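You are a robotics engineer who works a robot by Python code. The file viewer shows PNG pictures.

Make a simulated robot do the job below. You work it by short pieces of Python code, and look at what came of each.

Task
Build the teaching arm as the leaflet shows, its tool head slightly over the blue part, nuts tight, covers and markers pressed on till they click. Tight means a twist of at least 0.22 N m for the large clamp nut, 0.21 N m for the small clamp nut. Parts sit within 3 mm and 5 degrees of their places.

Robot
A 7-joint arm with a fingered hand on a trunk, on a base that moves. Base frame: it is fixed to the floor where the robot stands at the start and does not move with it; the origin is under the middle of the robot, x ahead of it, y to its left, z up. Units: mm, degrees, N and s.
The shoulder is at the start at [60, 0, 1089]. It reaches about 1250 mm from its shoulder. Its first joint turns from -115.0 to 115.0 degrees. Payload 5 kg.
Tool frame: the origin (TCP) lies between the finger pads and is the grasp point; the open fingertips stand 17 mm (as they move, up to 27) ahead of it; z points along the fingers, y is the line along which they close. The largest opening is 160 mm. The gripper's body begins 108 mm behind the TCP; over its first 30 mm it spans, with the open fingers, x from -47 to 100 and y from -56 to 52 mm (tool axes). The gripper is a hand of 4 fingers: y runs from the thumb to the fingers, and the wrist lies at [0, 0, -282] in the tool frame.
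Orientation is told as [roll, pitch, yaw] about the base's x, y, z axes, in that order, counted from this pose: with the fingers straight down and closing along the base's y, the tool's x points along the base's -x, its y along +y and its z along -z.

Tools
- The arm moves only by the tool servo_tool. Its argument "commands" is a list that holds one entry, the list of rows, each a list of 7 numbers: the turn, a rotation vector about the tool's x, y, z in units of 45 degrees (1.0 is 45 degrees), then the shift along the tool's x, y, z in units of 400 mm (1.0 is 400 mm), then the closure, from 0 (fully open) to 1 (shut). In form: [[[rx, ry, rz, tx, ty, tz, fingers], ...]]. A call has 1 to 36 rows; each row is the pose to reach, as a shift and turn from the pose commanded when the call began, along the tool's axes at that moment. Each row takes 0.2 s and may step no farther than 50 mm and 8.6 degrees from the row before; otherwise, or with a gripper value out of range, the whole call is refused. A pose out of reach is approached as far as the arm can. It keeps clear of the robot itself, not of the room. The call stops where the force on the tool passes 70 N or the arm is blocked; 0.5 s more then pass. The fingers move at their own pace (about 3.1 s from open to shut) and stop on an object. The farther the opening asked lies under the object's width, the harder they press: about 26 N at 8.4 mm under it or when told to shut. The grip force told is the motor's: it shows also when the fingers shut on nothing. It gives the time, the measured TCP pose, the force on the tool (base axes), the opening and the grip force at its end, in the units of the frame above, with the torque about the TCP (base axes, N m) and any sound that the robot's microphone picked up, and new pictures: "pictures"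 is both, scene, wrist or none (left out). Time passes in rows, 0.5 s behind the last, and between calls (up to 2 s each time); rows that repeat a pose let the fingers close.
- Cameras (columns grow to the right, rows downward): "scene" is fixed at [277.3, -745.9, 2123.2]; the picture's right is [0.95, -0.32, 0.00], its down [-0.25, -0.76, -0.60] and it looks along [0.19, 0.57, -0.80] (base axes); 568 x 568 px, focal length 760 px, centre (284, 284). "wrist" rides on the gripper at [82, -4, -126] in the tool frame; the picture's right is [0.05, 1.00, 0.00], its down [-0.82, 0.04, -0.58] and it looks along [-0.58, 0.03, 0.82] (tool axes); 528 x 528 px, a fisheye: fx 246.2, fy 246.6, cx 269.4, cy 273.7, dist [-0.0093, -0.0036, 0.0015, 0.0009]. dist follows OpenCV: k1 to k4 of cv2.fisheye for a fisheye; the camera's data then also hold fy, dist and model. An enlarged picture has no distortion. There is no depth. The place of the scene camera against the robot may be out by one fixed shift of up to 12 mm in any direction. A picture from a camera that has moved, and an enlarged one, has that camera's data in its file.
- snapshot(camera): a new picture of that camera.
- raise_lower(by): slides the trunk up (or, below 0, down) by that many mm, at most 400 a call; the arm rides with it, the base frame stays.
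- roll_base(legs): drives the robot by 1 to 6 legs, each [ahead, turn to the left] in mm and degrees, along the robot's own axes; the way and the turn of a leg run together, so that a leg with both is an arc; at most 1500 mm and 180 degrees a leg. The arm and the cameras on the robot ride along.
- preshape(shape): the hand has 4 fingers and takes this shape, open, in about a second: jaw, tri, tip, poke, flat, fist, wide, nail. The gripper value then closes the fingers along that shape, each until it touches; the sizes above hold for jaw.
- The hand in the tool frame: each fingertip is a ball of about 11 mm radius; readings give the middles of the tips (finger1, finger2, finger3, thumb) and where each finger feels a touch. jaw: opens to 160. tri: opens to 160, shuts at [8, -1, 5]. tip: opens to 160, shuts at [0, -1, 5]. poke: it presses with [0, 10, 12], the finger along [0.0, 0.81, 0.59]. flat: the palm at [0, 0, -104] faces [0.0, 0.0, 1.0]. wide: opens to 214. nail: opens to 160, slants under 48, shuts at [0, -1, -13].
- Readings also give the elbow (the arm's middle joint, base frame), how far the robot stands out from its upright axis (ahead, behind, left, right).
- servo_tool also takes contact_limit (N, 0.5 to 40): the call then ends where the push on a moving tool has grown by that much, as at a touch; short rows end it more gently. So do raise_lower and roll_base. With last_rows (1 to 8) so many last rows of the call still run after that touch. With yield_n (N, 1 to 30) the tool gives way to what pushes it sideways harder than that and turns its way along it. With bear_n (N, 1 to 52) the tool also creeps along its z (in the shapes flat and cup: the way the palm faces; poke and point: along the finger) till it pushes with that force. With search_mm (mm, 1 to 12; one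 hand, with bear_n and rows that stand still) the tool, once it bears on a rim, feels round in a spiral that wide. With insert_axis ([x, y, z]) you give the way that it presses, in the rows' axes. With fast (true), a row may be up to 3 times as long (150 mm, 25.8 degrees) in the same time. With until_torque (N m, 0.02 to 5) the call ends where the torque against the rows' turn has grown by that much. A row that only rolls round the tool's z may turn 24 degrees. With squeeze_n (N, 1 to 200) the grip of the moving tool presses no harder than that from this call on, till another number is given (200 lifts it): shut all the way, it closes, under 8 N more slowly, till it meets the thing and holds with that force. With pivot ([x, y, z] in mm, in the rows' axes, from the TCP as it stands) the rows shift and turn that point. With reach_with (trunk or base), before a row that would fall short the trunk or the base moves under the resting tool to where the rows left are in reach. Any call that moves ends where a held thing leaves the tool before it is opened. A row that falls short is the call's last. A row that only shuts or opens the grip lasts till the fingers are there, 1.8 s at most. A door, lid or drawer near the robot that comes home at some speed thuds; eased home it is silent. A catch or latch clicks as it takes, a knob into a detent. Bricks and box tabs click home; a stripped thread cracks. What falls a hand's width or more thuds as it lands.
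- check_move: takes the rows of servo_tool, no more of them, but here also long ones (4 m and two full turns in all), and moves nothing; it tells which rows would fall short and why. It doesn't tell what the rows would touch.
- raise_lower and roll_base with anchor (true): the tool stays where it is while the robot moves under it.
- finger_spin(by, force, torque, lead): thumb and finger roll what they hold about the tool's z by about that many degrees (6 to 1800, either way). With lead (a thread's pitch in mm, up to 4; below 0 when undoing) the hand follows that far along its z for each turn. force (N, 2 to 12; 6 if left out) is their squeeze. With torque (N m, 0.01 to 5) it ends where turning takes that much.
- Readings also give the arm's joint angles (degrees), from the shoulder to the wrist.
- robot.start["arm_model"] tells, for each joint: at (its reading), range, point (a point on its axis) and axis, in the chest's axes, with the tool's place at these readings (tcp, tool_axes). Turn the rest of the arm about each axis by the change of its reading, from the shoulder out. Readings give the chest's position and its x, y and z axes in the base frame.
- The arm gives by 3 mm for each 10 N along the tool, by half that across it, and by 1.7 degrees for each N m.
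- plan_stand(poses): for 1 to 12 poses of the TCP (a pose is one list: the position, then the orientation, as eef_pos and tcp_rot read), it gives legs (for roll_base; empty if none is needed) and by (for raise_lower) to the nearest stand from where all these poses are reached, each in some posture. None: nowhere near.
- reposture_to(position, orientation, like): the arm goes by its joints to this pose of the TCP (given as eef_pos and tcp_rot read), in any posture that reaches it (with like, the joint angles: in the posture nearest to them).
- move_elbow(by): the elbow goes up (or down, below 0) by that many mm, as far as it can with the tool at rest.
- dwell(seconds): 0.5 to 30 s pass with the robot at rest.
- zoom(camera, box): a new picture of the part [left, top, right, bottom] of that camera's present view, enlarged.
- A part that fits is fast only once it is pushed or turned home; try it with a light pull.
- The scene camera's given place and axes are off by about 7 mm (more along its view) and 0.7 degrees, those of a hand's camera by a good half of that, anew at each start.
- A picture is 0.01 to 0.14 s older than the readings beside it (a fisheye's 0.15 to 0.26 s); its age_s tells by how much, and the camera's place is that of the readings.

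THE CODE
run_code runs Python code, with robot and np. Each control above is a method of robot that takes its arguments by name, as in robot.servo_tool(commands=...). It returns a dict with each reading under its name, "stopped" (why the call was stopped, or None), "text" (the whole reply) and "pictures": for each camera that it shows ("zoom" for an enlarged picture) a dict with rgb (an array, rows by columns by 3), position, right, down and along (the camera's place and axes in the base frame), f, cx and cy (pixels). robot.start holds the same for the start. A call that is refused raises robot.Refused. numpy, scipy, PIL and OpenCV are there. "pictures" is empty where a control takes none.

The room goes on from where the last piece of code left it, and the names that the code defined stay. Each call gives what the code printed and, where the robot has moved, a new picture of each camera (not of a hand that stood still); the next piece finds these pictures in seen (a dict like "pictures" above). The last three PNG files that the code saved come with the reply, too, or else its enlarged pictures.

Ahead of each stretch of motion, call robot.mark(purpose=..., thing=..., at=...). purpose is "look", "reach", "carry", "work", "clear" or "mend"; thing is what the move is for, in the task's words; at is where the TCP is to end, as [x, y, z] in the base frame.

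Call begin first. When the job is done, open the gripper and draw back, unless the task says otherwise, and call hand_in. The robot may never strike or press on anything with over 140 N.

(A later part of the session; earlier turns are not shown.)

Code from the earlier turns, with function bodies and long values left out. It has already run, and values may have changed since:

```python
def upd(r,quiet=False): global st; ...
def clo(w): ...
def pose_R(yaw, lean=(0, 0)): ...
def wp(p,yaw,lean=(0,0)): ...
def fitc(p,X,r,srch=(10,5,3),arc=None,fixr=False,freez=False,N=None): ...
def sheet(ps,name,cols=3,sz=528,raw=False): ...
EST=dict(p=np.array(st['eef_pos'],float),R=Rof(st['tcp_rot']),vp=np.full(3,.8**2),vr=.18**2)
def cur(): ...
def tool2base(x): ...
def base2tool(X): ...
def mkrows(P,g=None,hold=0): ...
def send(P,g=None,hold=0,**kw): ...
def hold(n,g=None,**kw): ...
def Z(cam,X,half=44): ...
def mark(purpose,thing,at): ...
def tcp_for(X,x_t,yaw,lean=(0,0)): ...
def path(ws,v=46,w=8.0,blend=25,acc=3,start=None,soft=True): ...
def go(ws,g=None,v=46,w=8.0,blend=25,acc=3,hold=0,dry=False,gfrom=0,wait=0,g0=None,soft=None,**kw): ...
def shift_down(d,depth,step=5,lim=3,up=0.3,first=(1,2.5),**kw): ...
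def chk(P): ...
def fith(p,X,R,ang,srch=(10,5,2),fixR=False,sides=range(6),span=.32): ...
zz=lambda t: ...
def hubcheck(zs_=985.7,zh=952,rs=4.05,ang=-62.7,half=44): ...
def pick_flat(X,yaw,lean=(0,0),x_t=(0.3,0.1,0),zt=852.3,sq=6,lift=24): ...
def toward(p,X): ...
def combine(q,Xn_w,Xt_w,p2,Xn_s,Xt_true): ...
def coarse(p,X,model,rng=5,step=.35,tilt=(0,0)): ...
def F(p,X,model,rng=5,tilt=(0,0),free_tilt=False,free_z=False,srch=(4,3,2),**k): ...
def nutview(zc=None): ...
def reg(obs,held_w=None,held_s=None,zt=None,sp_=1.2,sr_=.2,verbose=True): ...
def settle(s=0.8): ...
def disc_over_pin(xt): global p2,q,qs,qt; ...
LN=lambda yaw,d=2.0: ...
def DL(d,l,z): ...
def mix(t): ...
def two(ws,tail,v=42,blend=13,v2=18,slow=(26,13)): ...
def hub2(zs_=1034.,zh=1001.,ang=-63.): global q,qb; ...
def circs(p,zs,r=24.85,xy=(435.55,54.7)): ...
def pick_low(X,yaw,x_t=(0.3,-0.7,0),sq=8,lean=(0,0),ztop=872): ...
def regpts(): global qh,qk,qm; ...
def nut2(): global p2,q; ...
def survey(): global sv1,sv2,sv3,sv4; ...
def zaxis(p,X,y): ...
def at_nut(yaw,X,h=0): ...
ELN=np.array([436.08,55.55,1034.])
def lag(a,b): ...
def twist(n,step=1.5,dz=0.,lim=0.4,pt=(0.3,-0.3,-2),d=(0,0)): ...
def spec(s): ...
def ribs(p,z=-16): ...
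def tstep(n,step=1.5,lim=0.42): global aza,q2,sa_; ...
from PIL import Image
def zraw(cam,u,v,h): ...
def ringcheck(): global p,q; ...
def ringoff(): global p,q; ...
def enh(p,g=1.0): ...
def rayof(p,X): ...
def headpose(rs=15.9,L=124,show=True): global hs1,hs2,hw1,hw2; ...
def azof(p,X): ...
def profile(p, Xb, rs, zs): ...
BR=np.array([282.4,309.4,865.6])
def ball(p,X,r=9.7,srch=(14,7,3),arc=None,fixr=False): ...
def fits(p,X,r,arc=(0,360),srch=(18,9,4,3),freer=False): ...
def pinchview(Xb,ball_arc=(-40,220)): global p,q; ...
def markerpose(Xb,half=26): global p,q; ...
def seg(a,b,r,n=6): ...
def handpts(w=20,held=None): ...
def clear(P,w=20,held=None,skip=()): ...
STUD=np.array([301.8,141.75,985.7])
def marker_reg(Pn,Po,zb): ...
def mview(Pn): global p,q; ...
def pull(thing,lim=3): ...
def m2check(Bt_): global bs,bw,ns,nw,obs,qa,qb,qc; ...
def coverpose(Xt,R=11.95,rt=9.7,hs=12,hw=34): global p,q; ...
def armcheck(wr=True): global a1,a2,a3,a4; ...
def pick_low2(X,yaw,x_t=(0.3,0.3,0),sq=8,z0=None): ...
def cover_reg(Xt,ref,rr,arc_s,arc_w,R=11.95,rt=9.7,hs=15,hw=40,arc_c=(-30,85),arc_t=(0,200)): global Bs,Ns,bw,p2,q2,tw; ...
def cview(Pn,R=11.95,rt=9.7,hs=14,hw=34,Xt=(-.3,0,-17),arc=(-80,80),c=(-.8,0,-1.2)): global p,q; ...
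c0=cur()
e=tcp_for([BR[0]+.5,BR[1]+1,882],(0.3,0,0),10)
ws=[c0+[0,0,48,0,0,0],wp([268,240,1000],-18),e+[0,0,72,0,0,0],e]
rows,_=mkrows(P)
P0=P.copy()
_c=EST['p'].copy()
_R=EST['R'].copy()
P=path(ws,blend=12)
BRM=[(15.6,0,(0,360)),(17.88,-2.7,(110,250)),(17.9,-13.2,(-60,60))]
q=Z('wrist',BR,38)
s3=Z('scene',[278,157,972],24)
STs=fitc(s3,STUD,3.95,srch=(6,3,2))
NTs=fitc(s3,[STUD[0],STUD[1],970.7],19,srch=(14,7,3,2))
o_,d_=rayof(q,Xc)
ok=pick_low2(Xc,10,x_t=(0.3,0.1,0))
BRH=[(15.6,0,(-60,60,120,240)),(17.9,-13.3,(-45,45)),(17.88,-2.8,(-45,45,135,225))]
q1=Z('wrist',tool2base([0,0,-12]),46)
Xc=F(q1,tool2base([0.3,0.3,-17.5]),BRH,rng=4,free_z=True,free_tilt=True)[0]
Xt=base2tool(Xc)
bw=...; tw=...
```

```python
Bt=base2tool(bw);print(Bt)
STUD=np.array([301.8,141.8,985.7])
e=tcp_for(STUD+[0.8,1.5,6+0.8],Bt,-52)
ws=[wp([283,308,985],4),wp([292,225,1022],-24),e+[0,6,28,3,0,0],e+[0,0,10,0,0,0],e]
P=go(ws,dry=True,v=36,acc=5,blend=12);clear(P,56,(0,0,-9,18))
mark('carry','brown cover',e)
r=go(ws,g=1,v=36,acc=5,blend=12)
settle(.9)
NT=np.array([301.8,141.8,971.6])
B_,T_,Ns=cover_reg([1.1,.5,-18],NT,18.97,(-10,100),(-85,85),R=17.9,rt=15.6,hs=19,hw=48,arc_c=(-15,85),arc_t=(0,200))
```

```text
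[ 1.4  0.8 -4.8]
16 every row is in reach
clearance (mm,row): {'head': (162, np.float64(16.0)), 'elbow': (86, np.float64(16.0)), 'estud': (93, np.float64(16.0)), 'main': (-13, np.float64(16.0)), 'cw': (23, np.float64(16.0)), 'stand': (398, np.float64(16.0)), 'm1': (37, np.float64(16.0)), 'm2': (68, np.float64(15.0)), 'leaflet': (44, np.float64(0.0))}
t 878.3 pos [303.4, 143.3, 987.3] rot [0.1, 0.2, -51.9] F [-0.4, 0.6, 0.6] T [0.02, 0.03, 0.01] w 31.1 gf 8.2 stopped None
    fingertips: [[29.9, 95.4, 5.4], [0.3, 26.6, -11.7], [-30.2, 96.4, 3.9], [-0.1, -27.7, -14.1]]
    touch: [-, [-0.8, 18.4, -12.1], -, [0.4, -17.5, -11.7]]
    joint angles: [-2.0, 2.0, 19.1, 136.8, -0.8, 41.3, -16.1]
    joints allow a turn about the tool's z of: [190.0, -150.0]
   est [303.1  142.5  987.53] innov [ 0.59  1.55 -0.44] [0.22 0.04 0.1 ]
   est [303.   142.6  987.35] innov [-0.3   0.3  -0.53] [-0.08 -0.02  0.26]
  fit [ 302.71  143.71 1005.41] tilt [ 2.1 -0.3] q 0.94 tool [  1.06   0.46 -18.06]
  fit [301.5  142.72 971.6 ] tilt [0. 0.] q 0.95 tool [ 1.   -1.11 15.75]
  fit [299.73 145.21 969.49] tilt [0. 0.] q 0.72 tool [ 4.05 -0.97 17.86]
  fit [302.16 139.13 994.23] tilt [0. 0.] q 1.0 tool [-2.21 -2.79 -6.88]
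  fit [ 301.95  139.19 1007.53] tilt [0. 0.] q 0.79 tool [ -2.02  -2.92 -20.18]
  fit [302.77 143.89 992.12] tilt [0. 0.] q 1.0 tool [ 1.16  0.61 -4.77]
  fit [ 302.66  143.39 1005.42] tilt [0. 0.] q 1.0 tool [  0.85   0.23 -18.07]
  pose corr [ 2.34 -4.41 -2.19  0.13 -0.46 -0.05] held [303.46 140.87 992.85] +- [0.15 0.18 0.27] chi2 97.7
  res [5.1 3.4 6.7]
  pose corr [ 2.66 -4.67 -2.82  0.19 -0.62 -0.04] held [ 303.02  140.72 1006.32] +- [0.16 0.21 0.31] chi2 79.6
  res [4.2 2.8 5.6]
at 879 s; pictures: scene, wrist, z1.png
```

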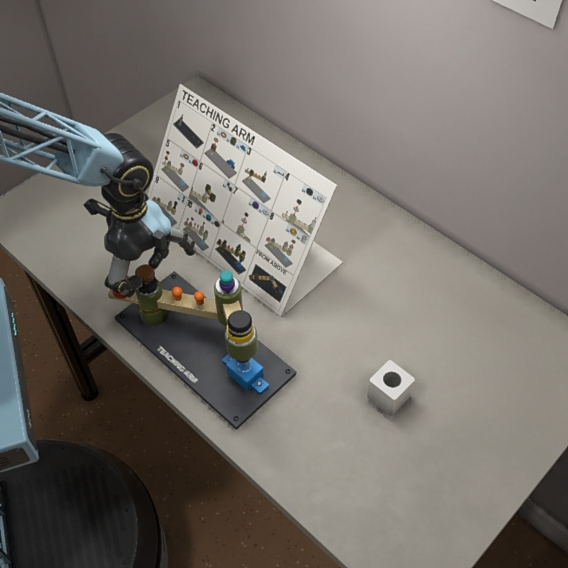

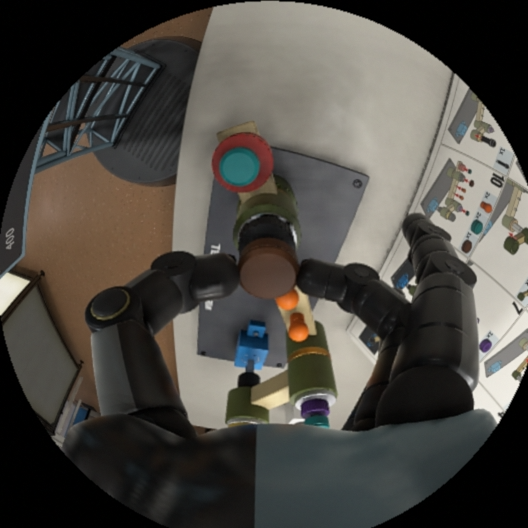

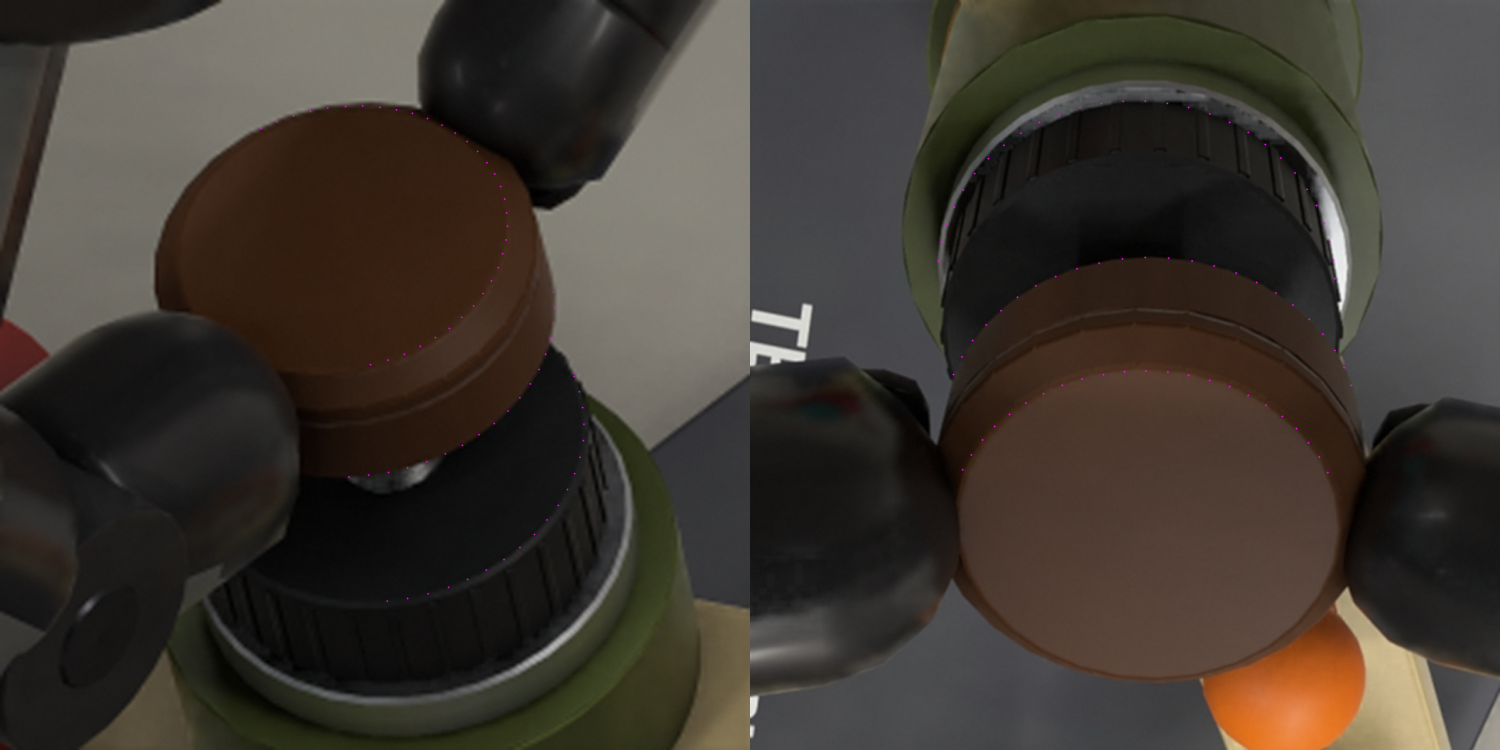

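```python
CT=np.array([254.65,171.07,970.2]);B2=np.array([387.75,87.6,956.3])
qa=Z('wrist',CT,30);A=F(qa,CT+[.7,1.5,1],[(9.7,0,(0,360)),(11.93,-2.8,(0,360))],rng=3,free_z=True)[0]
qb=Z('wrist',B2,20);Bb=fits(qb,B2+[1,1,1],9.75,(-20,200),srch=(30,15,8,4,3));print(Bb)
q2=Z('wrist',NT+[0,0,6],44)
im=q2['rgb'].astype(float);qe=dict(q2,rgb=(255*np.clip(im/90,0,1)).astype(np.uint8))
Nw=F(qe,NT+[1.2,1.0,1],[(18.75,0,(-75,75))],rng=1.5,srch=(3,2))[0]
pe=Z('scene',NT+[0,0,4],16);pe=dict(pe,rgb=(255*np.clip(pe['rgb'].astype(float)/90,0,1)).astype(np.uint8))
Ns=F(pe,NT,[(18.75,0,(-35,100))],rng=1.2,srch=(3,2))[0]
p2=Z('scene',NT+[0,0,22],16)
Bs=F(p2,[302,141,992],[(17.9,0,(-15,85))],rng=3)[0]
Ts_=F(p2,Bs+[0,0,13.3],[(17.88,-2.8,(-15,80,150,270))],rng=1.5)[0]
Bw=F(q2,bw,[(17.9,0,(-70,70))],rng=2)[0]
q0=Z('wrist',tw,46);Tw_=F(q0,tw,[(17.88,-2.8,(-55,55,125,235))],rng=1.5)[0]
sheet([qa,qb,qe,pe,p2,q0],'z1.png',3,sz=560)
obs=[(qa,A,CT,.3),(qb,Bb[0],B2,.4),(q2,Nw,NT,.25)]
x=reg(obs,(q2,Bw),(p2,Bs),zt=2,sp_=2)
x2=reg(obs,(q0,Tw_),(p2,Ts_),zt=2,sp_=2)
```

```text
fit [255.06 172.98 970.56] tilt [0. 0.] q 0.83 tool [ 53.47 -18.98  16.83]
(array([388.6,  88.1, 957.6]), np.float64(9.75), 0.83)
  fit [302.26 143.   972.6 ] tilt [0. 0.] q 0.69 tool [ 0.75 -0.34 14.75]
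  fit [301.74 142.59 971.6 ] tilt [0. 0.] q 0.91 tool [ 0.75 -1.   15.75]
  fit [302.21 140.87 992.  ] tilt [0. 0.] q 1.0 tool [-0.87 -1.69 -4.65]
  fit [ 302.36  141.08 1005.3 ] tilt [0. 0.] q 0.88 tool [ -0.78  -1.43 -17.95]
  fit [302.73 143.89 992.12] tilt [0. 0.] q 0.98 tool [ 1.18  0.59 -4.77]
  fit [ 302.8   144.32 1005.41] tilt [0. 0.] q 0.87 tool [  1.49   0.92 -18.06]
  pose corr [-0.2  -1.83 -2.14  0.05  0.03  0.21] held [302.35 142.23 990.35] +- [0.16 0.18 0.28] chi2 5.5
  res [1.  0.6 0.8 0.3 0.5]
  pose corr [-0.18 -1.84 -2.17  0.06  0.02  0.21] held [ 302.48  142.59 1003.49] +- [0.17 0.2  0.29] chi2 5.3
  res [1.  0.6 0.8 0.2 0.4]
at 879 s; pictures: z1.png
```

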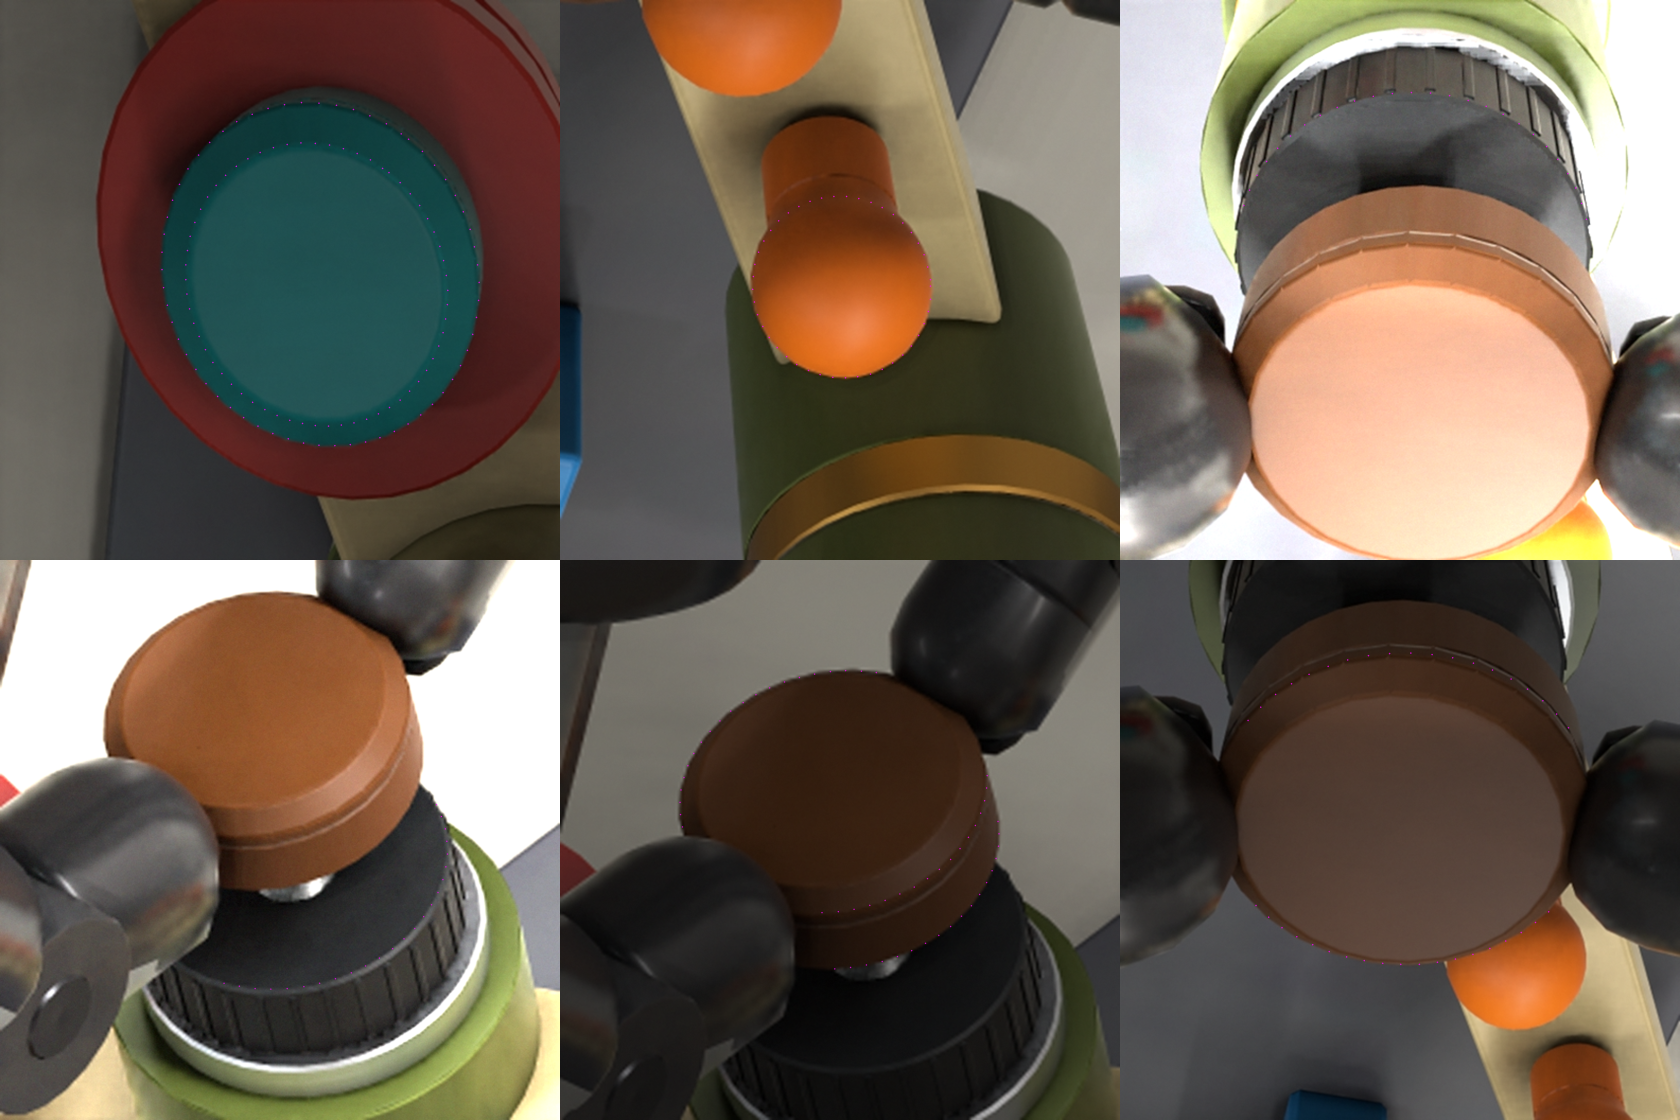

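```python
c0=cur()
mark('work','brown cover',c0-[.5,.4,14,0,0,0])
r=shift_down([-0.55,-0.4],18.5,step=2,lim=3.5,first=(1,2.5,4,5.5),up=0)
print('down',c0[2]-cur()[2])
cview(STUD,17.9,15.6,hs=17,hw=46,Xt=(1.1,.5,-18),arc=(-10,85),c=(-.3,-1.8,-2))
```

```text
t 882.2 pos [302.4, 140.5, 973.8] rot [-0.1, 0.0, -51.7] F [0.0, 1.2, 1.5] T [-0.04, 0.01, 0.01] w 30.9 gf 7.9 stopped stopped in row 12: the force on the tool changed by as much as was asked; the commanded pose now lies on the row's line, as far along as the tool got
    fingertips: [[29.9, 95.4, 5.4], [0.3, 26.6, -11.7], [-30.2, 96.4, 3.9], [-0.1, -27.7, -14.1]]
    touch: [-, [-1.1, 18.7, -11.6], -, [0.9, -18.4, -11.9]]
    joint angles: [-2.1, 3.2, 19.0, 137.6, -1.5, 39.3, -15.7]
    joints allow a turn about the tool's z of: [190.0, -160.0]
    heard: snap
    stopped in row 12: the force on the tool changed by as much as was asked; the commanded pose now lies on the row's line, as far along as the tool got
   est [302.43 141.74 973.8 ] innov [-0.05 -1.7  -0.  ] [-0.12  0.07  0.19]
down 13.547508416591313
  fit [301.76 142.33 976.5 ] tilt [0. 0.] q 0.88 tool [ 0.88 -0.17 -2.7 ]
  fit [302.24 143.21 992.37] tilt [1.18 0.9 ] q 0.94 tool [  1.3    0.76 -18.57]
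lower rim if on the pin [301.74 141.8  977.16] on by 8.53612321628134
at 882 s; pictures: scene, wrist, z1.png
```

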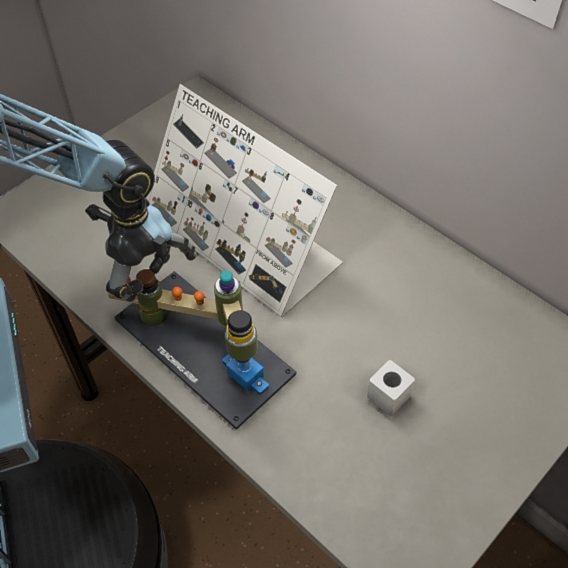

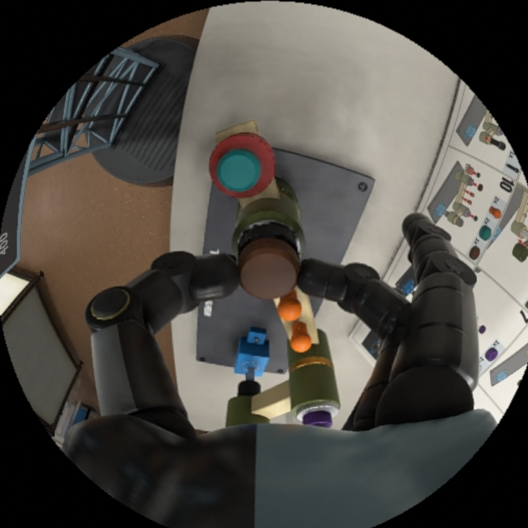

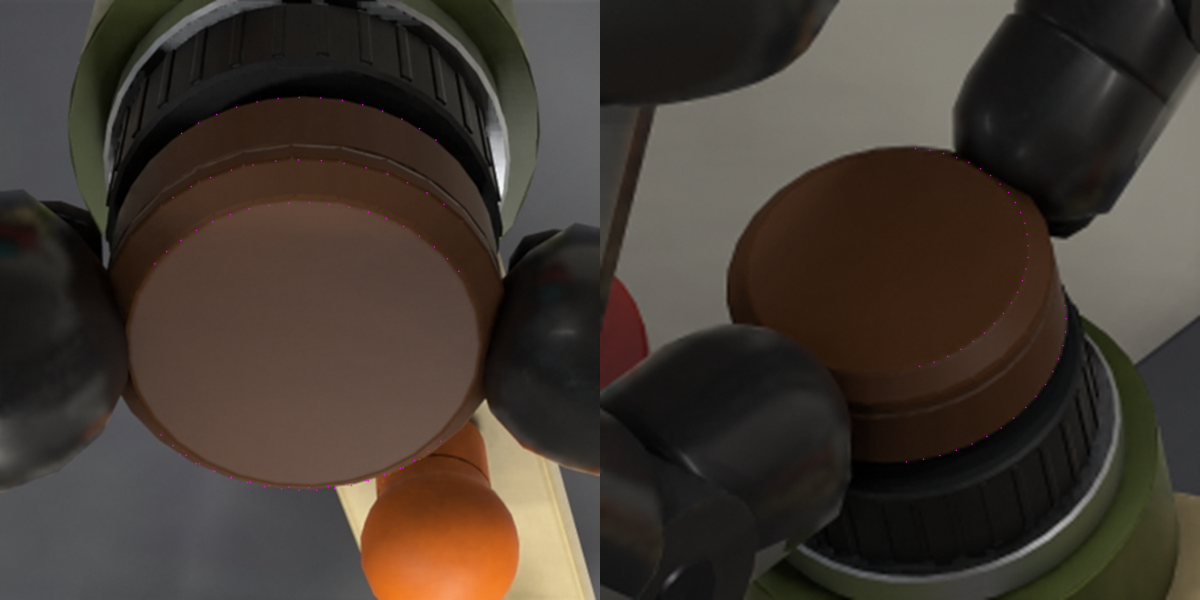

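```python
r=pull('brown cover',3.5)
cview(STUD,17.9,15.6,hs=17,hw=46,Xt=(1.1,.5,-18),arc=(-10,85),c=(-.3,-1.8,-2))
```

```text
t 883.9 pos [303.3, 141.5, 976.2] rot [-0.1, 0.0, -51.7] F [-0.6, -0.4, -1.8] T [0.02, 0.01, 0.02] w 30.4 gf 7.6 stopped stopped in row 6: the force on the tool changed by as much as was asked; the commanded pose now lies on the row's line, as far along as the tool got
    fingertips: [[29.9, 95.4, 5.4], [0.3, 26.6, -11.7], [-30.2, 96.4, 3.9], [-0.1, -27.7, -14.1]]
    touch: [-, [-0.8, 17.1, -11.1], -, [0.9, -18.3, -11.5]]
    joint angles: [-2.1, 3.1, 19.0, 137.5, -1.4, 39.5, -15.8]
    joints allow a turn about the tool's z of: [190.0, -160.0]
    stopped in row 6: the force on the tool changed by as much as was asked; the commanded pose now lies on the row's line, as far along as the tool got
   est [302.64 141.68 976.2 ] innov [ 0.87 -0.24  0.  ] [-0.09  0.05  0.14]
  fit [301.68 140.46 978.9 ] tilt [0. 0.] q 0.91 tool [-0.36 -1.51 -2.7 ]
  fit [302.25 142.95 993.26] tilt [1.03 0.91] q 0.91 tool [  1.25   0.47 -17.06]
lower rim if on the pin [301.72 141.8  977.21] on by 8.494357124845692
at 884 s; pictures: scene, wrist, z1.png
```

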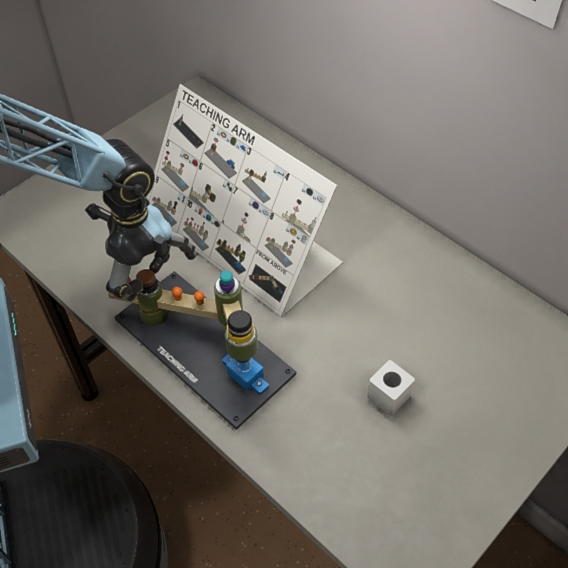

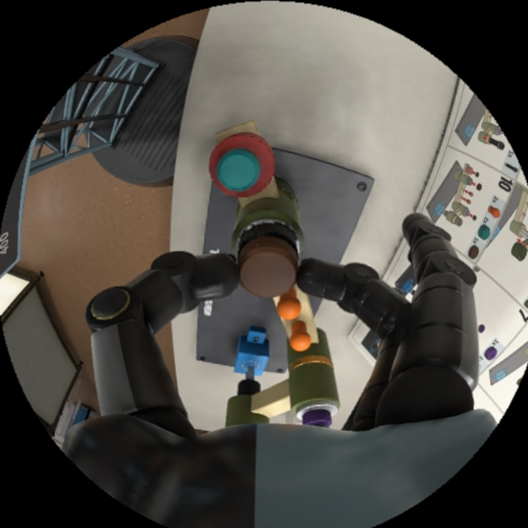

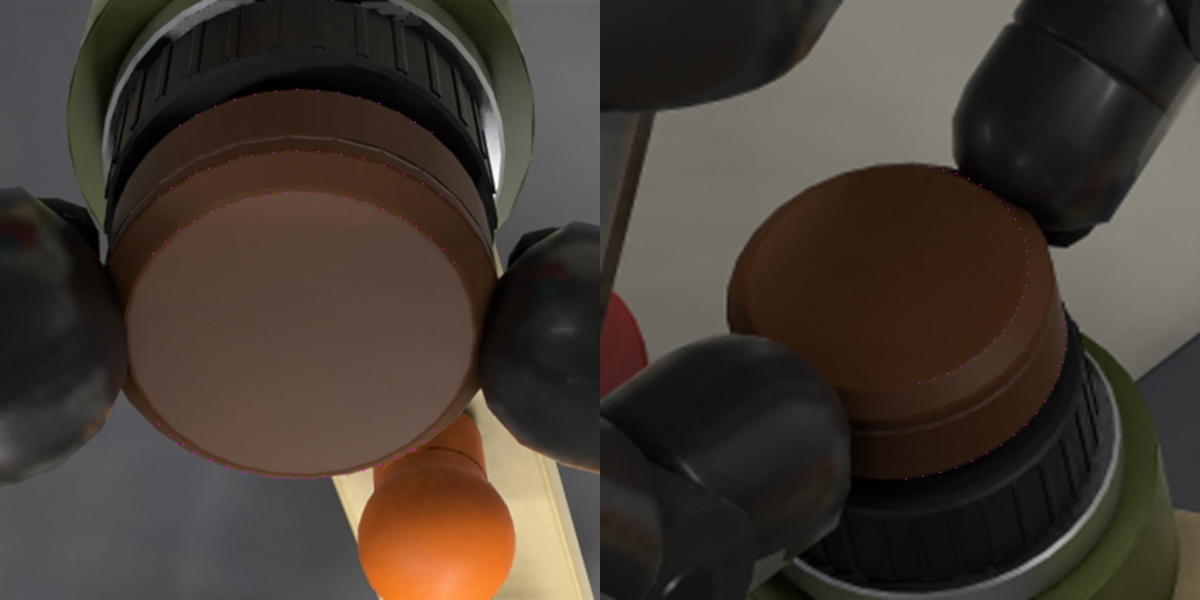

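```python
armcheck()
s2=Z('scene',[436,56,1025],16);E1=F(s2,[436.9,57,1025.9],[(11.95,0,(-80,80)),(9.7,13.3,(0,360))],rng=3)[0]
print('elbow off',E1[:2]-ELN[:2])
for n,X in (('sbr',[509.2,-69.2,866.2]),('sfr',[388.6,-131.4,866.2]),('sfl',[239.6,157.8,866.2]),('sbl',[360.1,219.8,866.2])):
    p=Z('scene',X,10);print(n,X,fitc(p,X,4.3,srch=(20,8,3)))
w2=Z('wrist',[431,-49,925],20)
Image.fromarray(enh(w2,.8).astype(np.uint8)).resize((800,800),Image.BICUBIC).save('z2.png')
```

```text
fit [ 430.8   -47.03 1048.  ] tilt [0. 0.] q 1.0 tool [-227.52  -15.96  -71.92]
  fit [ 430.85  -46.43 1021.9 ] tilt [0. 0.] q 1.0 tool [-227.09  -15.54  -45.82]
  fit [ 429.59  -47.49 1006.9 ] tilt [0. 0.] q 0.92 tool [-227.16  -17.18  -30.82]
  fit [ 430.8   -47.88 1001.6 ] tilt [0. 0.] q 1.0 tool [-228.21  -16.47  -25.52]
  fit [430.64 -47.77 960.1 ] tilt [0. 0.] q 0.69 tool [-228.06  -16.51   15.98]
  fit [430.85 -45.95 927.8 ] tilt [0. 0.] q 1.0 tool [-226.76  -15.2    48.28]
circle (array([431.5, -49.9, 898.2]), np.float64(11.774644156752656), np.float64(1.0))
[350.7 111.2 956.3] -32.033350861700015
[387.8  87.6 956.4] -32.24691701886995
  fit [ 436.94   57.04 1025.9 ] tilt [0. 0.] q 0.88 tool [-149.53   53.21  -49.81]
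elbow off [0.9 1.5]
sbr [509.2, -69.2, 866.2] (array([508.2, -70.1, 866.2]), np.float64(4.040881783542363), np.float64(0.6083333333333333))
sfr [388.6, -131.4, 866.2] (array([ 387.5, -132.1,  866.2]), np.float64(3.8756147576336124), np.float64(0.5583333333333332))
sfl [239.6, 157.8, 866.2] (array([239.5, 157.9, 866.2]), np.float64(4.702137447872147), np.float64(0.8333333333333334))
sbl [360.1, 219.8, 866.2] (array([359. , 219.2, 866.2]), np.float64(4.0065358621330684), np.float64(0.45))
at 884 s; pictures: z1.png, z2.png
```

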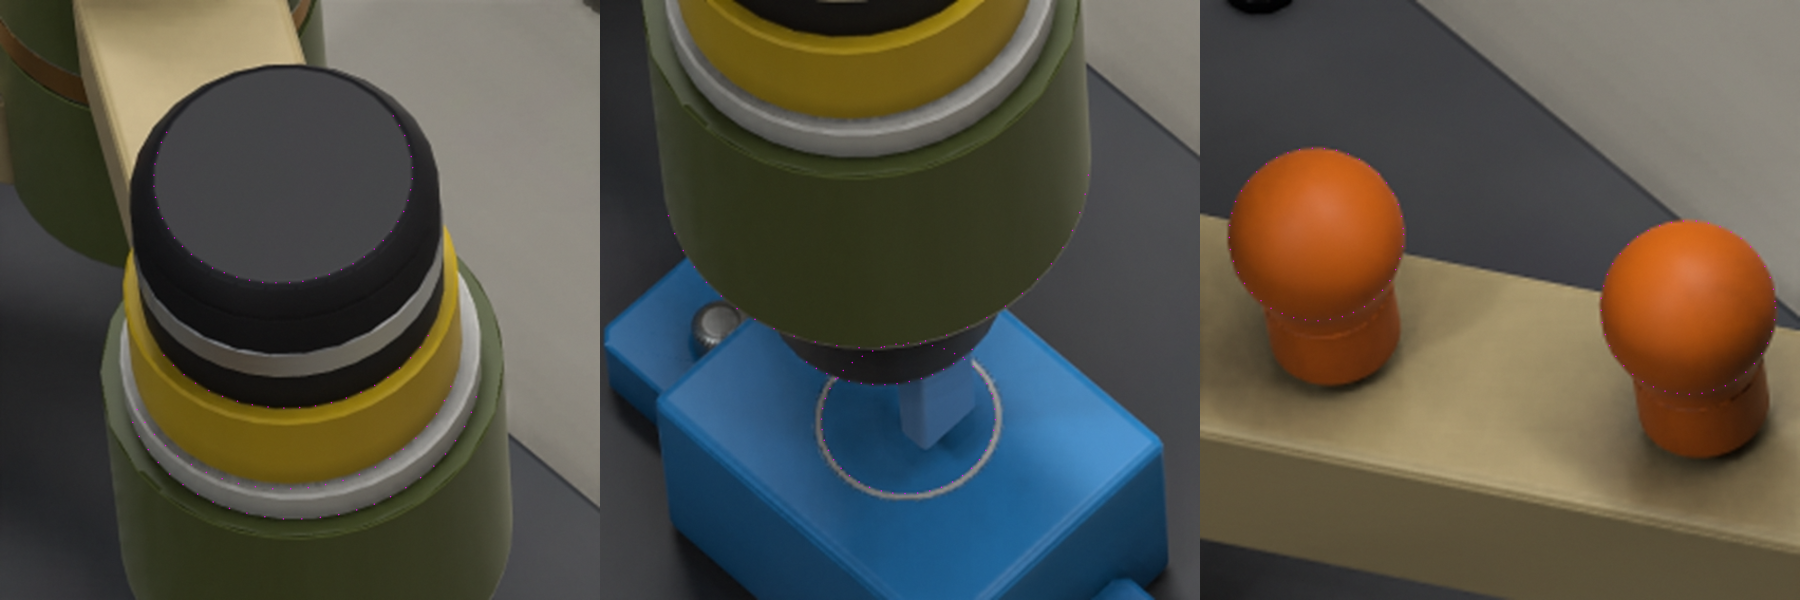

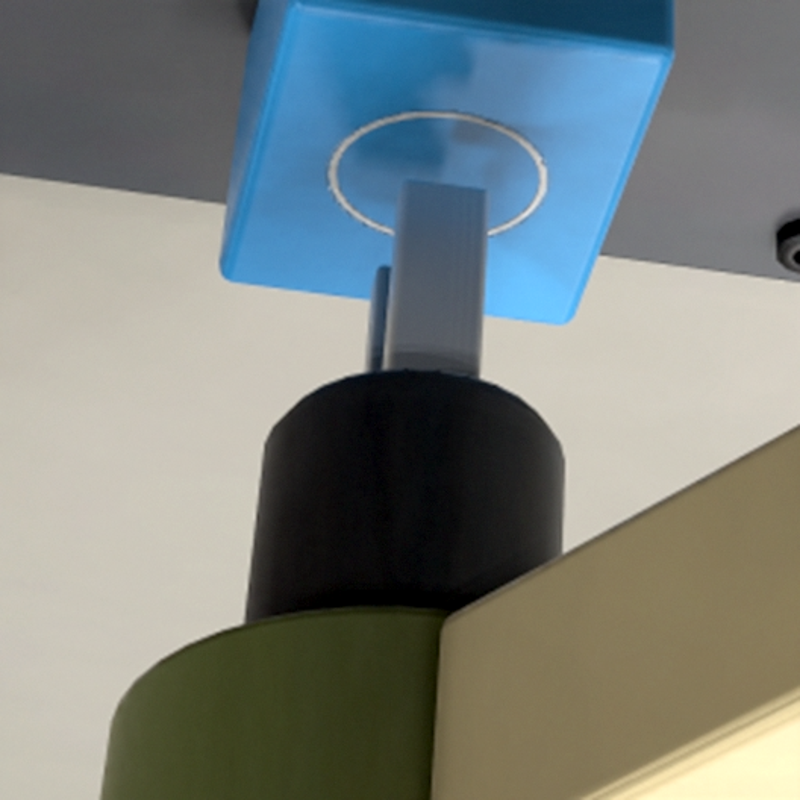

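```python
c0=cur()
e=wp([290,130,1170],-52)
mark('clear','brown cover',e)
r=hold(1,clo(46))
P=path([c0+[0,0,70,0,0,0],e],blend=14,v=40)
r=send(P,[clo(48)]*2+[0]*(len(P)-2))
r=robot.dwell(seconds=1.5);upd(r)
f1=Z('scene',[345,60,960],92)
Image.fromarray(f1['rgb']).resize((1136,1136),Image.LANCZOS).save('z1.png')
f2=Z('wrist',[350,70,950],120)
Image.fromarray(f2['rgb']).resize((1056,1056),Image.LANCZOS).save('z2.png')
s3=Z('scene',[278,157,972],26)
C1=F(s3,[254.5,171.1,956.9],[(11.95,0,(-80,80)),(9.7,13.3,(0,360))],rng=3)[0]
C2=F(s3,[301.8,141.8,977.2],[(17.9,0,(-80,80)),(17.88,10.5,(100,260))],rng=3)[0]
sheet([s3],'z3.png',1,sz=800)
```

```text
t 885.5 pos [303.4, 141.6, 976.6] rot [0.0, 0.0, -51.7] F [0.6, -0.3, 0.1] T [-0.03, 0.02, 0.0] w 47.2 gf 0.1 stopped None
    mean force: [-0.24, -0.22, -0.18]
    fingertips: [[29.6, 123.4, -14.0], [0.3, 33.7, -11.8], [-30.2, 123.3, -14.0], [-0.2, -36.0, -13.8]]
    joint angles: [-2.1, 3.0, 19.0, 137.5, -1.3, 39.6, -15.8]
    joints allow a turn about the tool's z of: [190.0, -160.0]
t 888.0 pos [291.5, 130.5, 1169.4] rot [0.0, 0.0, -51.7] F [-0.2, -0.3, 0.0] T [-0.01, 0.03, 0.0] w 159.9 gf 0.0 stopped None
    fingertips: [[28.9, 125.5, -14.7], [-0.1, 91.9, 7.0], [-30.1, 123.5, -14.8], [0.1, -92.2, 3.9]]
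    joint angles: [-1.3, -12.6, 15.5, 124.4, 3.8, 67.8, -22.9]
    joints allow a turn about the tool's z of: [40.0, -160.0]
   est [ 290.47  130.16 1169.67] innov [ 1.5  0.5 -0.6] [0.  0.  0.3]
t 889.5 pos [291.5, 130.5, 1169.4] rot [0.0, 0.0, -51.7] F [-0.2, -0.7, 0.0] T [-0.03, 0.01, -0.03] w 159.9 gf 0.1 stopped None
    mean force: [-0.09, -0.12, 0.12]
    fingertips: [[28.9, 125.5, -14.7], [-0.1, 91.9, 7.0], [-30.1, 123.5, -14.8], [0.1, -92.2, 3.9]]
    joint angles: [-1.3, -12.6, 15.5, 124.4, 3.8, 67.8, -22.9]
  fit [254.48 171.03 956.9 ] tilt [0. 0.] q 0.89 tool [ 54.37  -3.13 212.77]
  fit [301.79 141.8  977.2 ] tilt [0. 0.] q 1.0 tool [  2.19  16.1  192.47]
at 890 s; pictures: scene, wrist, z1.png, z2.png, z3.png
```

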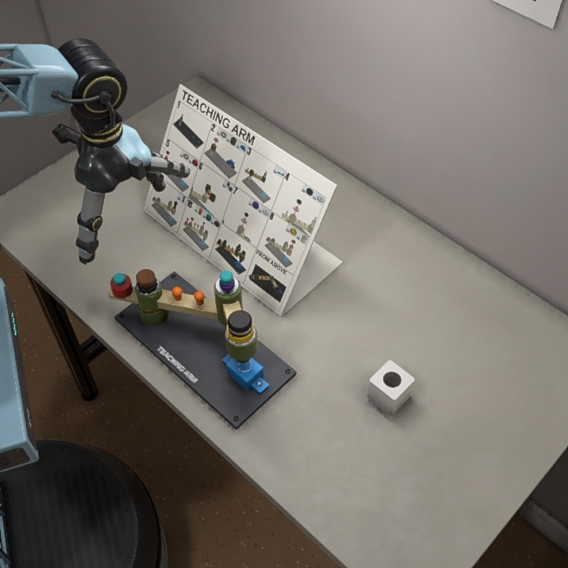

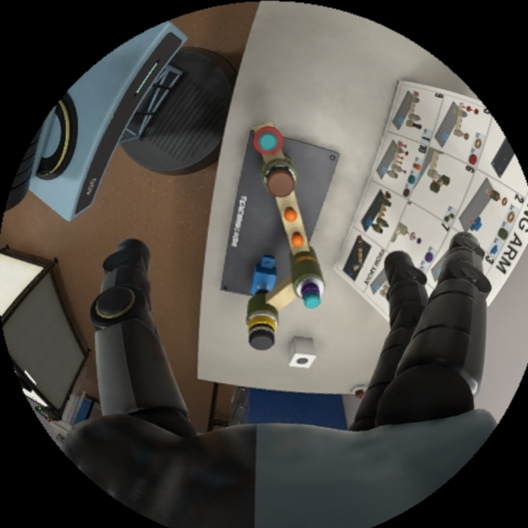

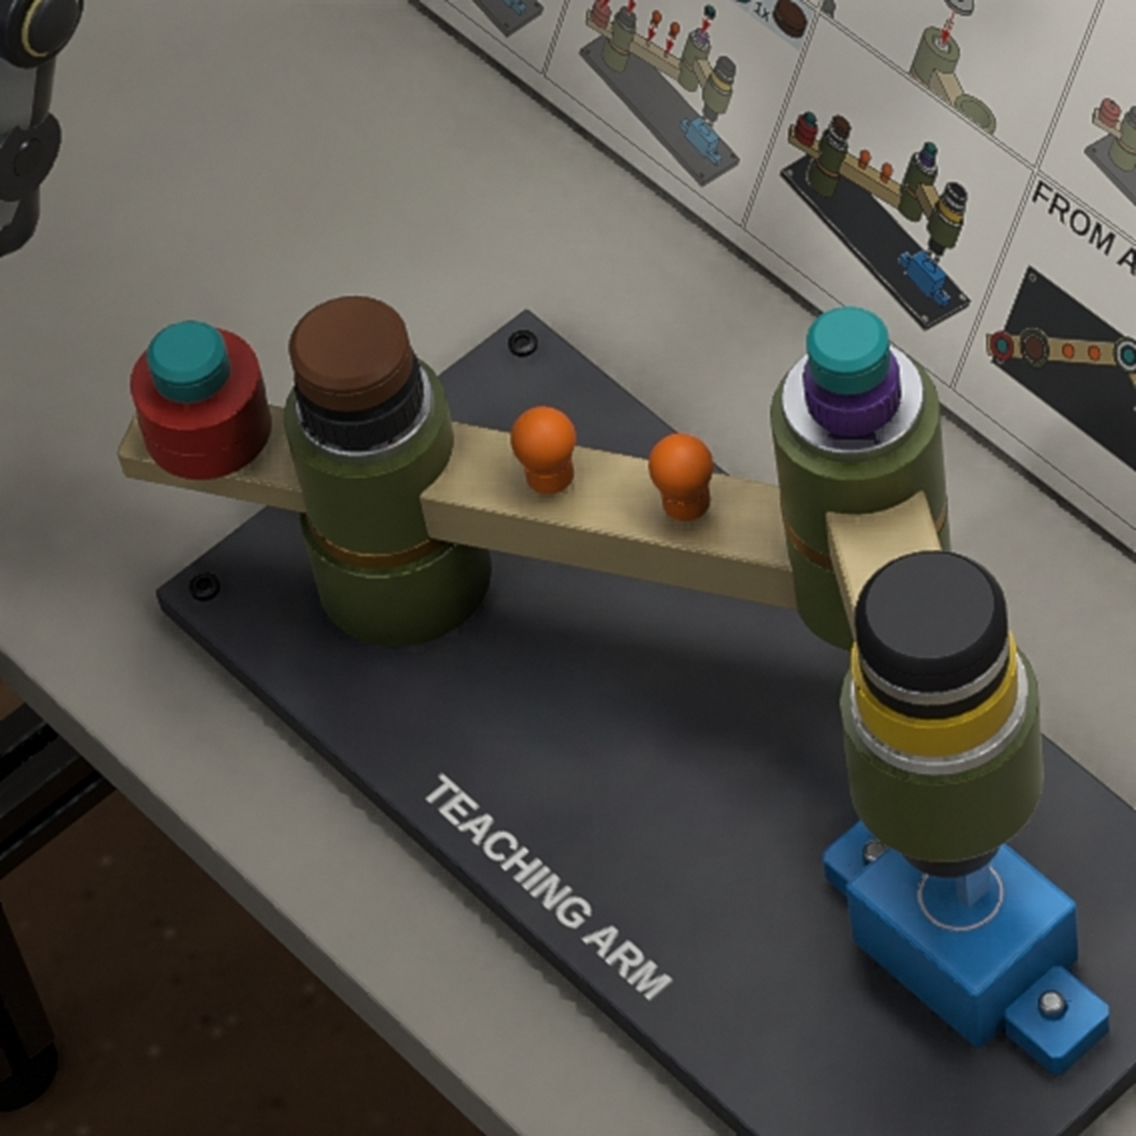

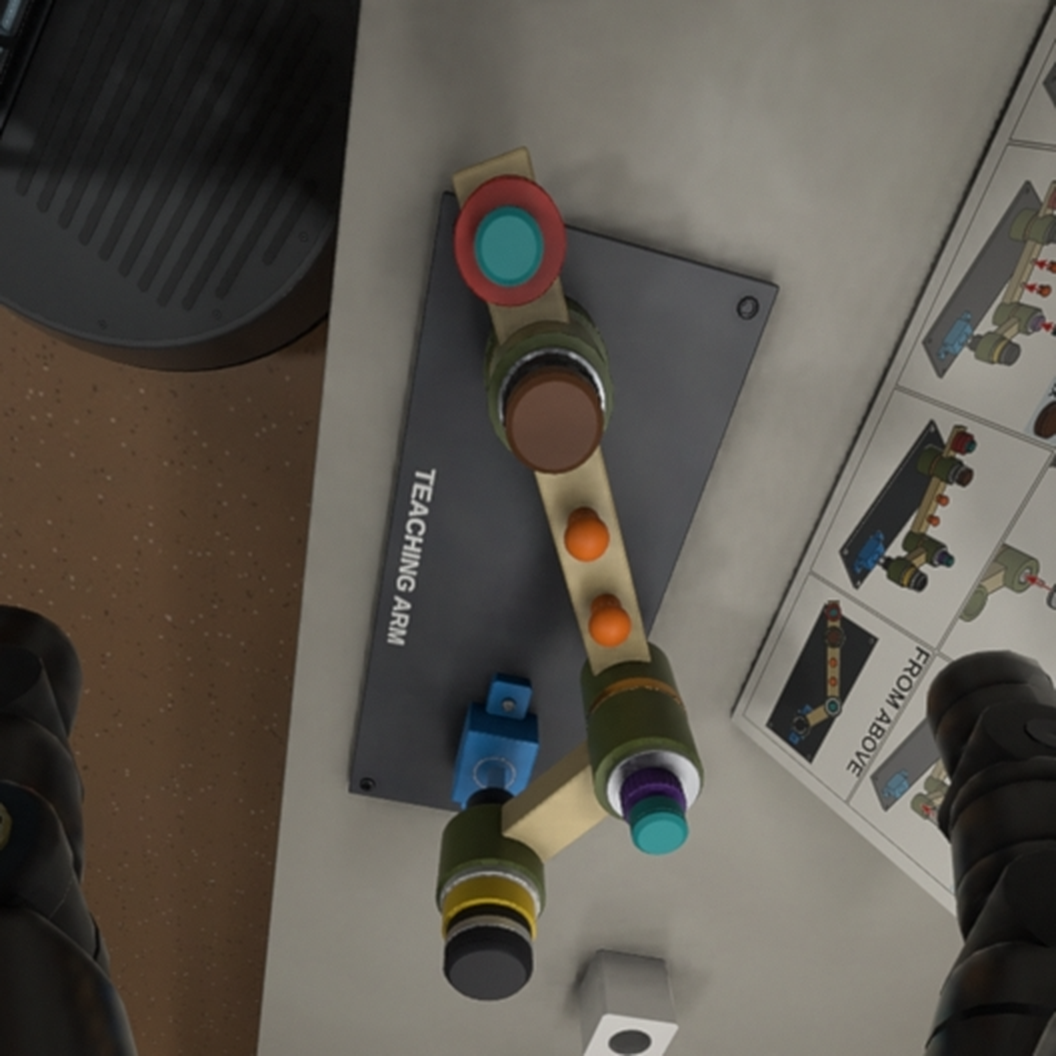

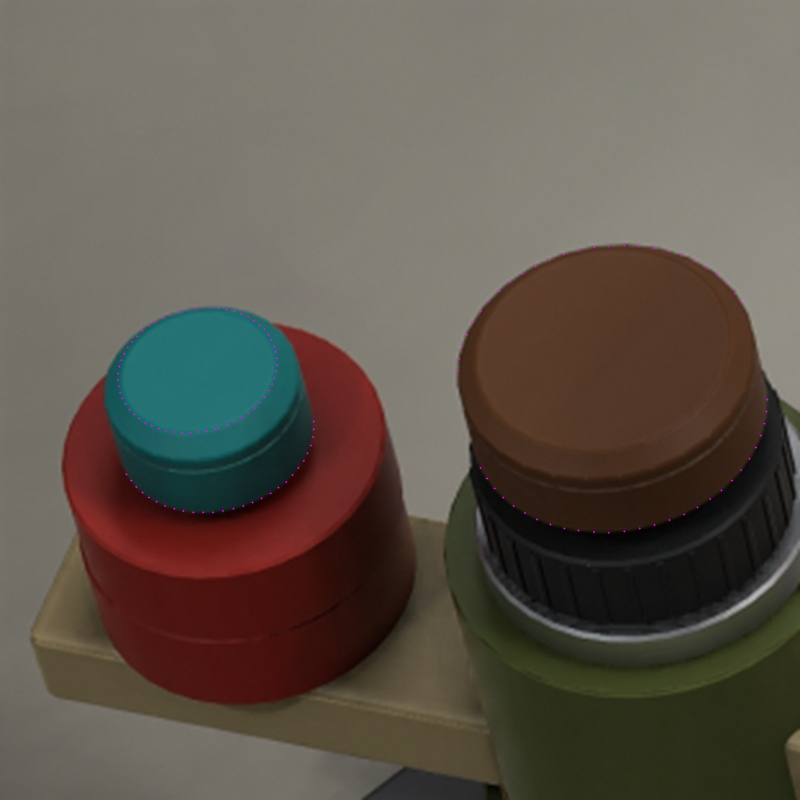

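```python
t=[zraw('scene',u,v,42) for u,v in ((205,140),(280,190),(180,200),(258,255))]
sheet(t,'z1.png',2,sz=700,raw=True)
print(fitc(Z('scene',[672,-173,915],24),[672,-173,915],17,srch=(14,7,3)))
```

```text
(array([ 671.3, -173.9,  915. ]), np.float64(16.630447090936844), np.float64(1.0))
at 890 s; pictures: z1.png
```

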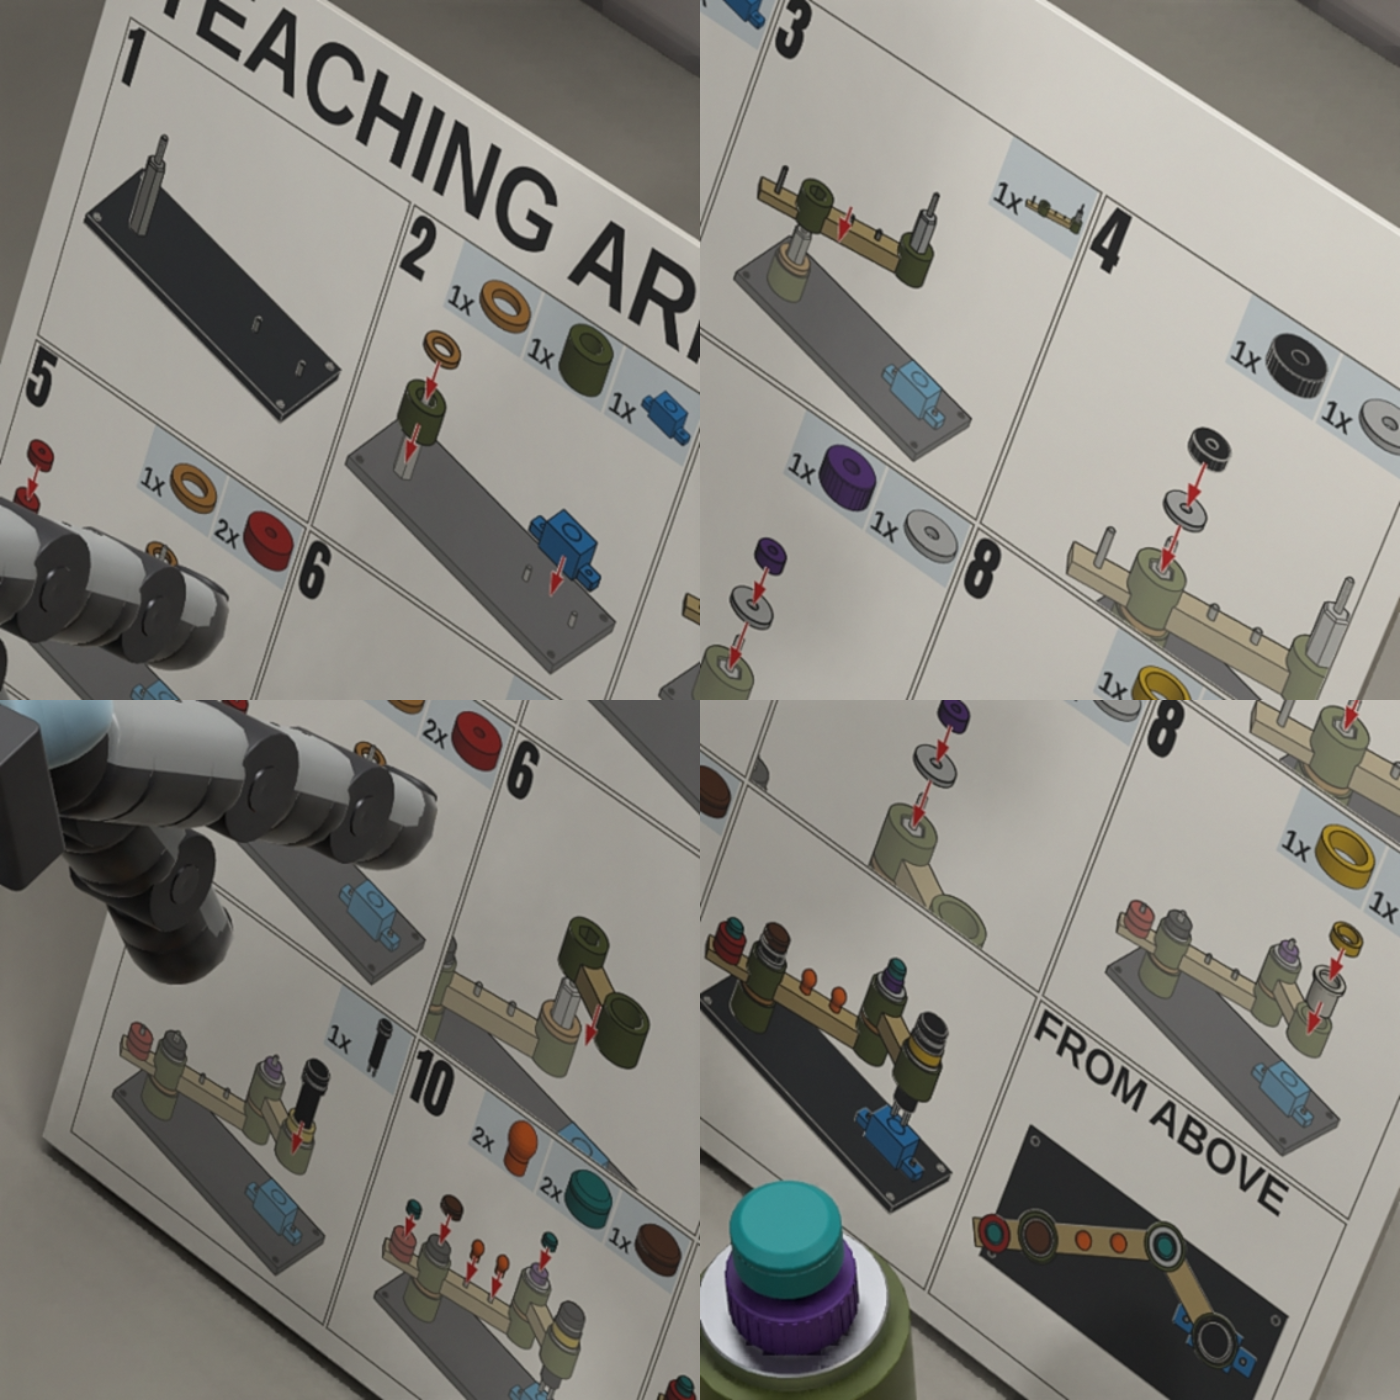

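Request:
hand_in()

```text
Handed in.
```

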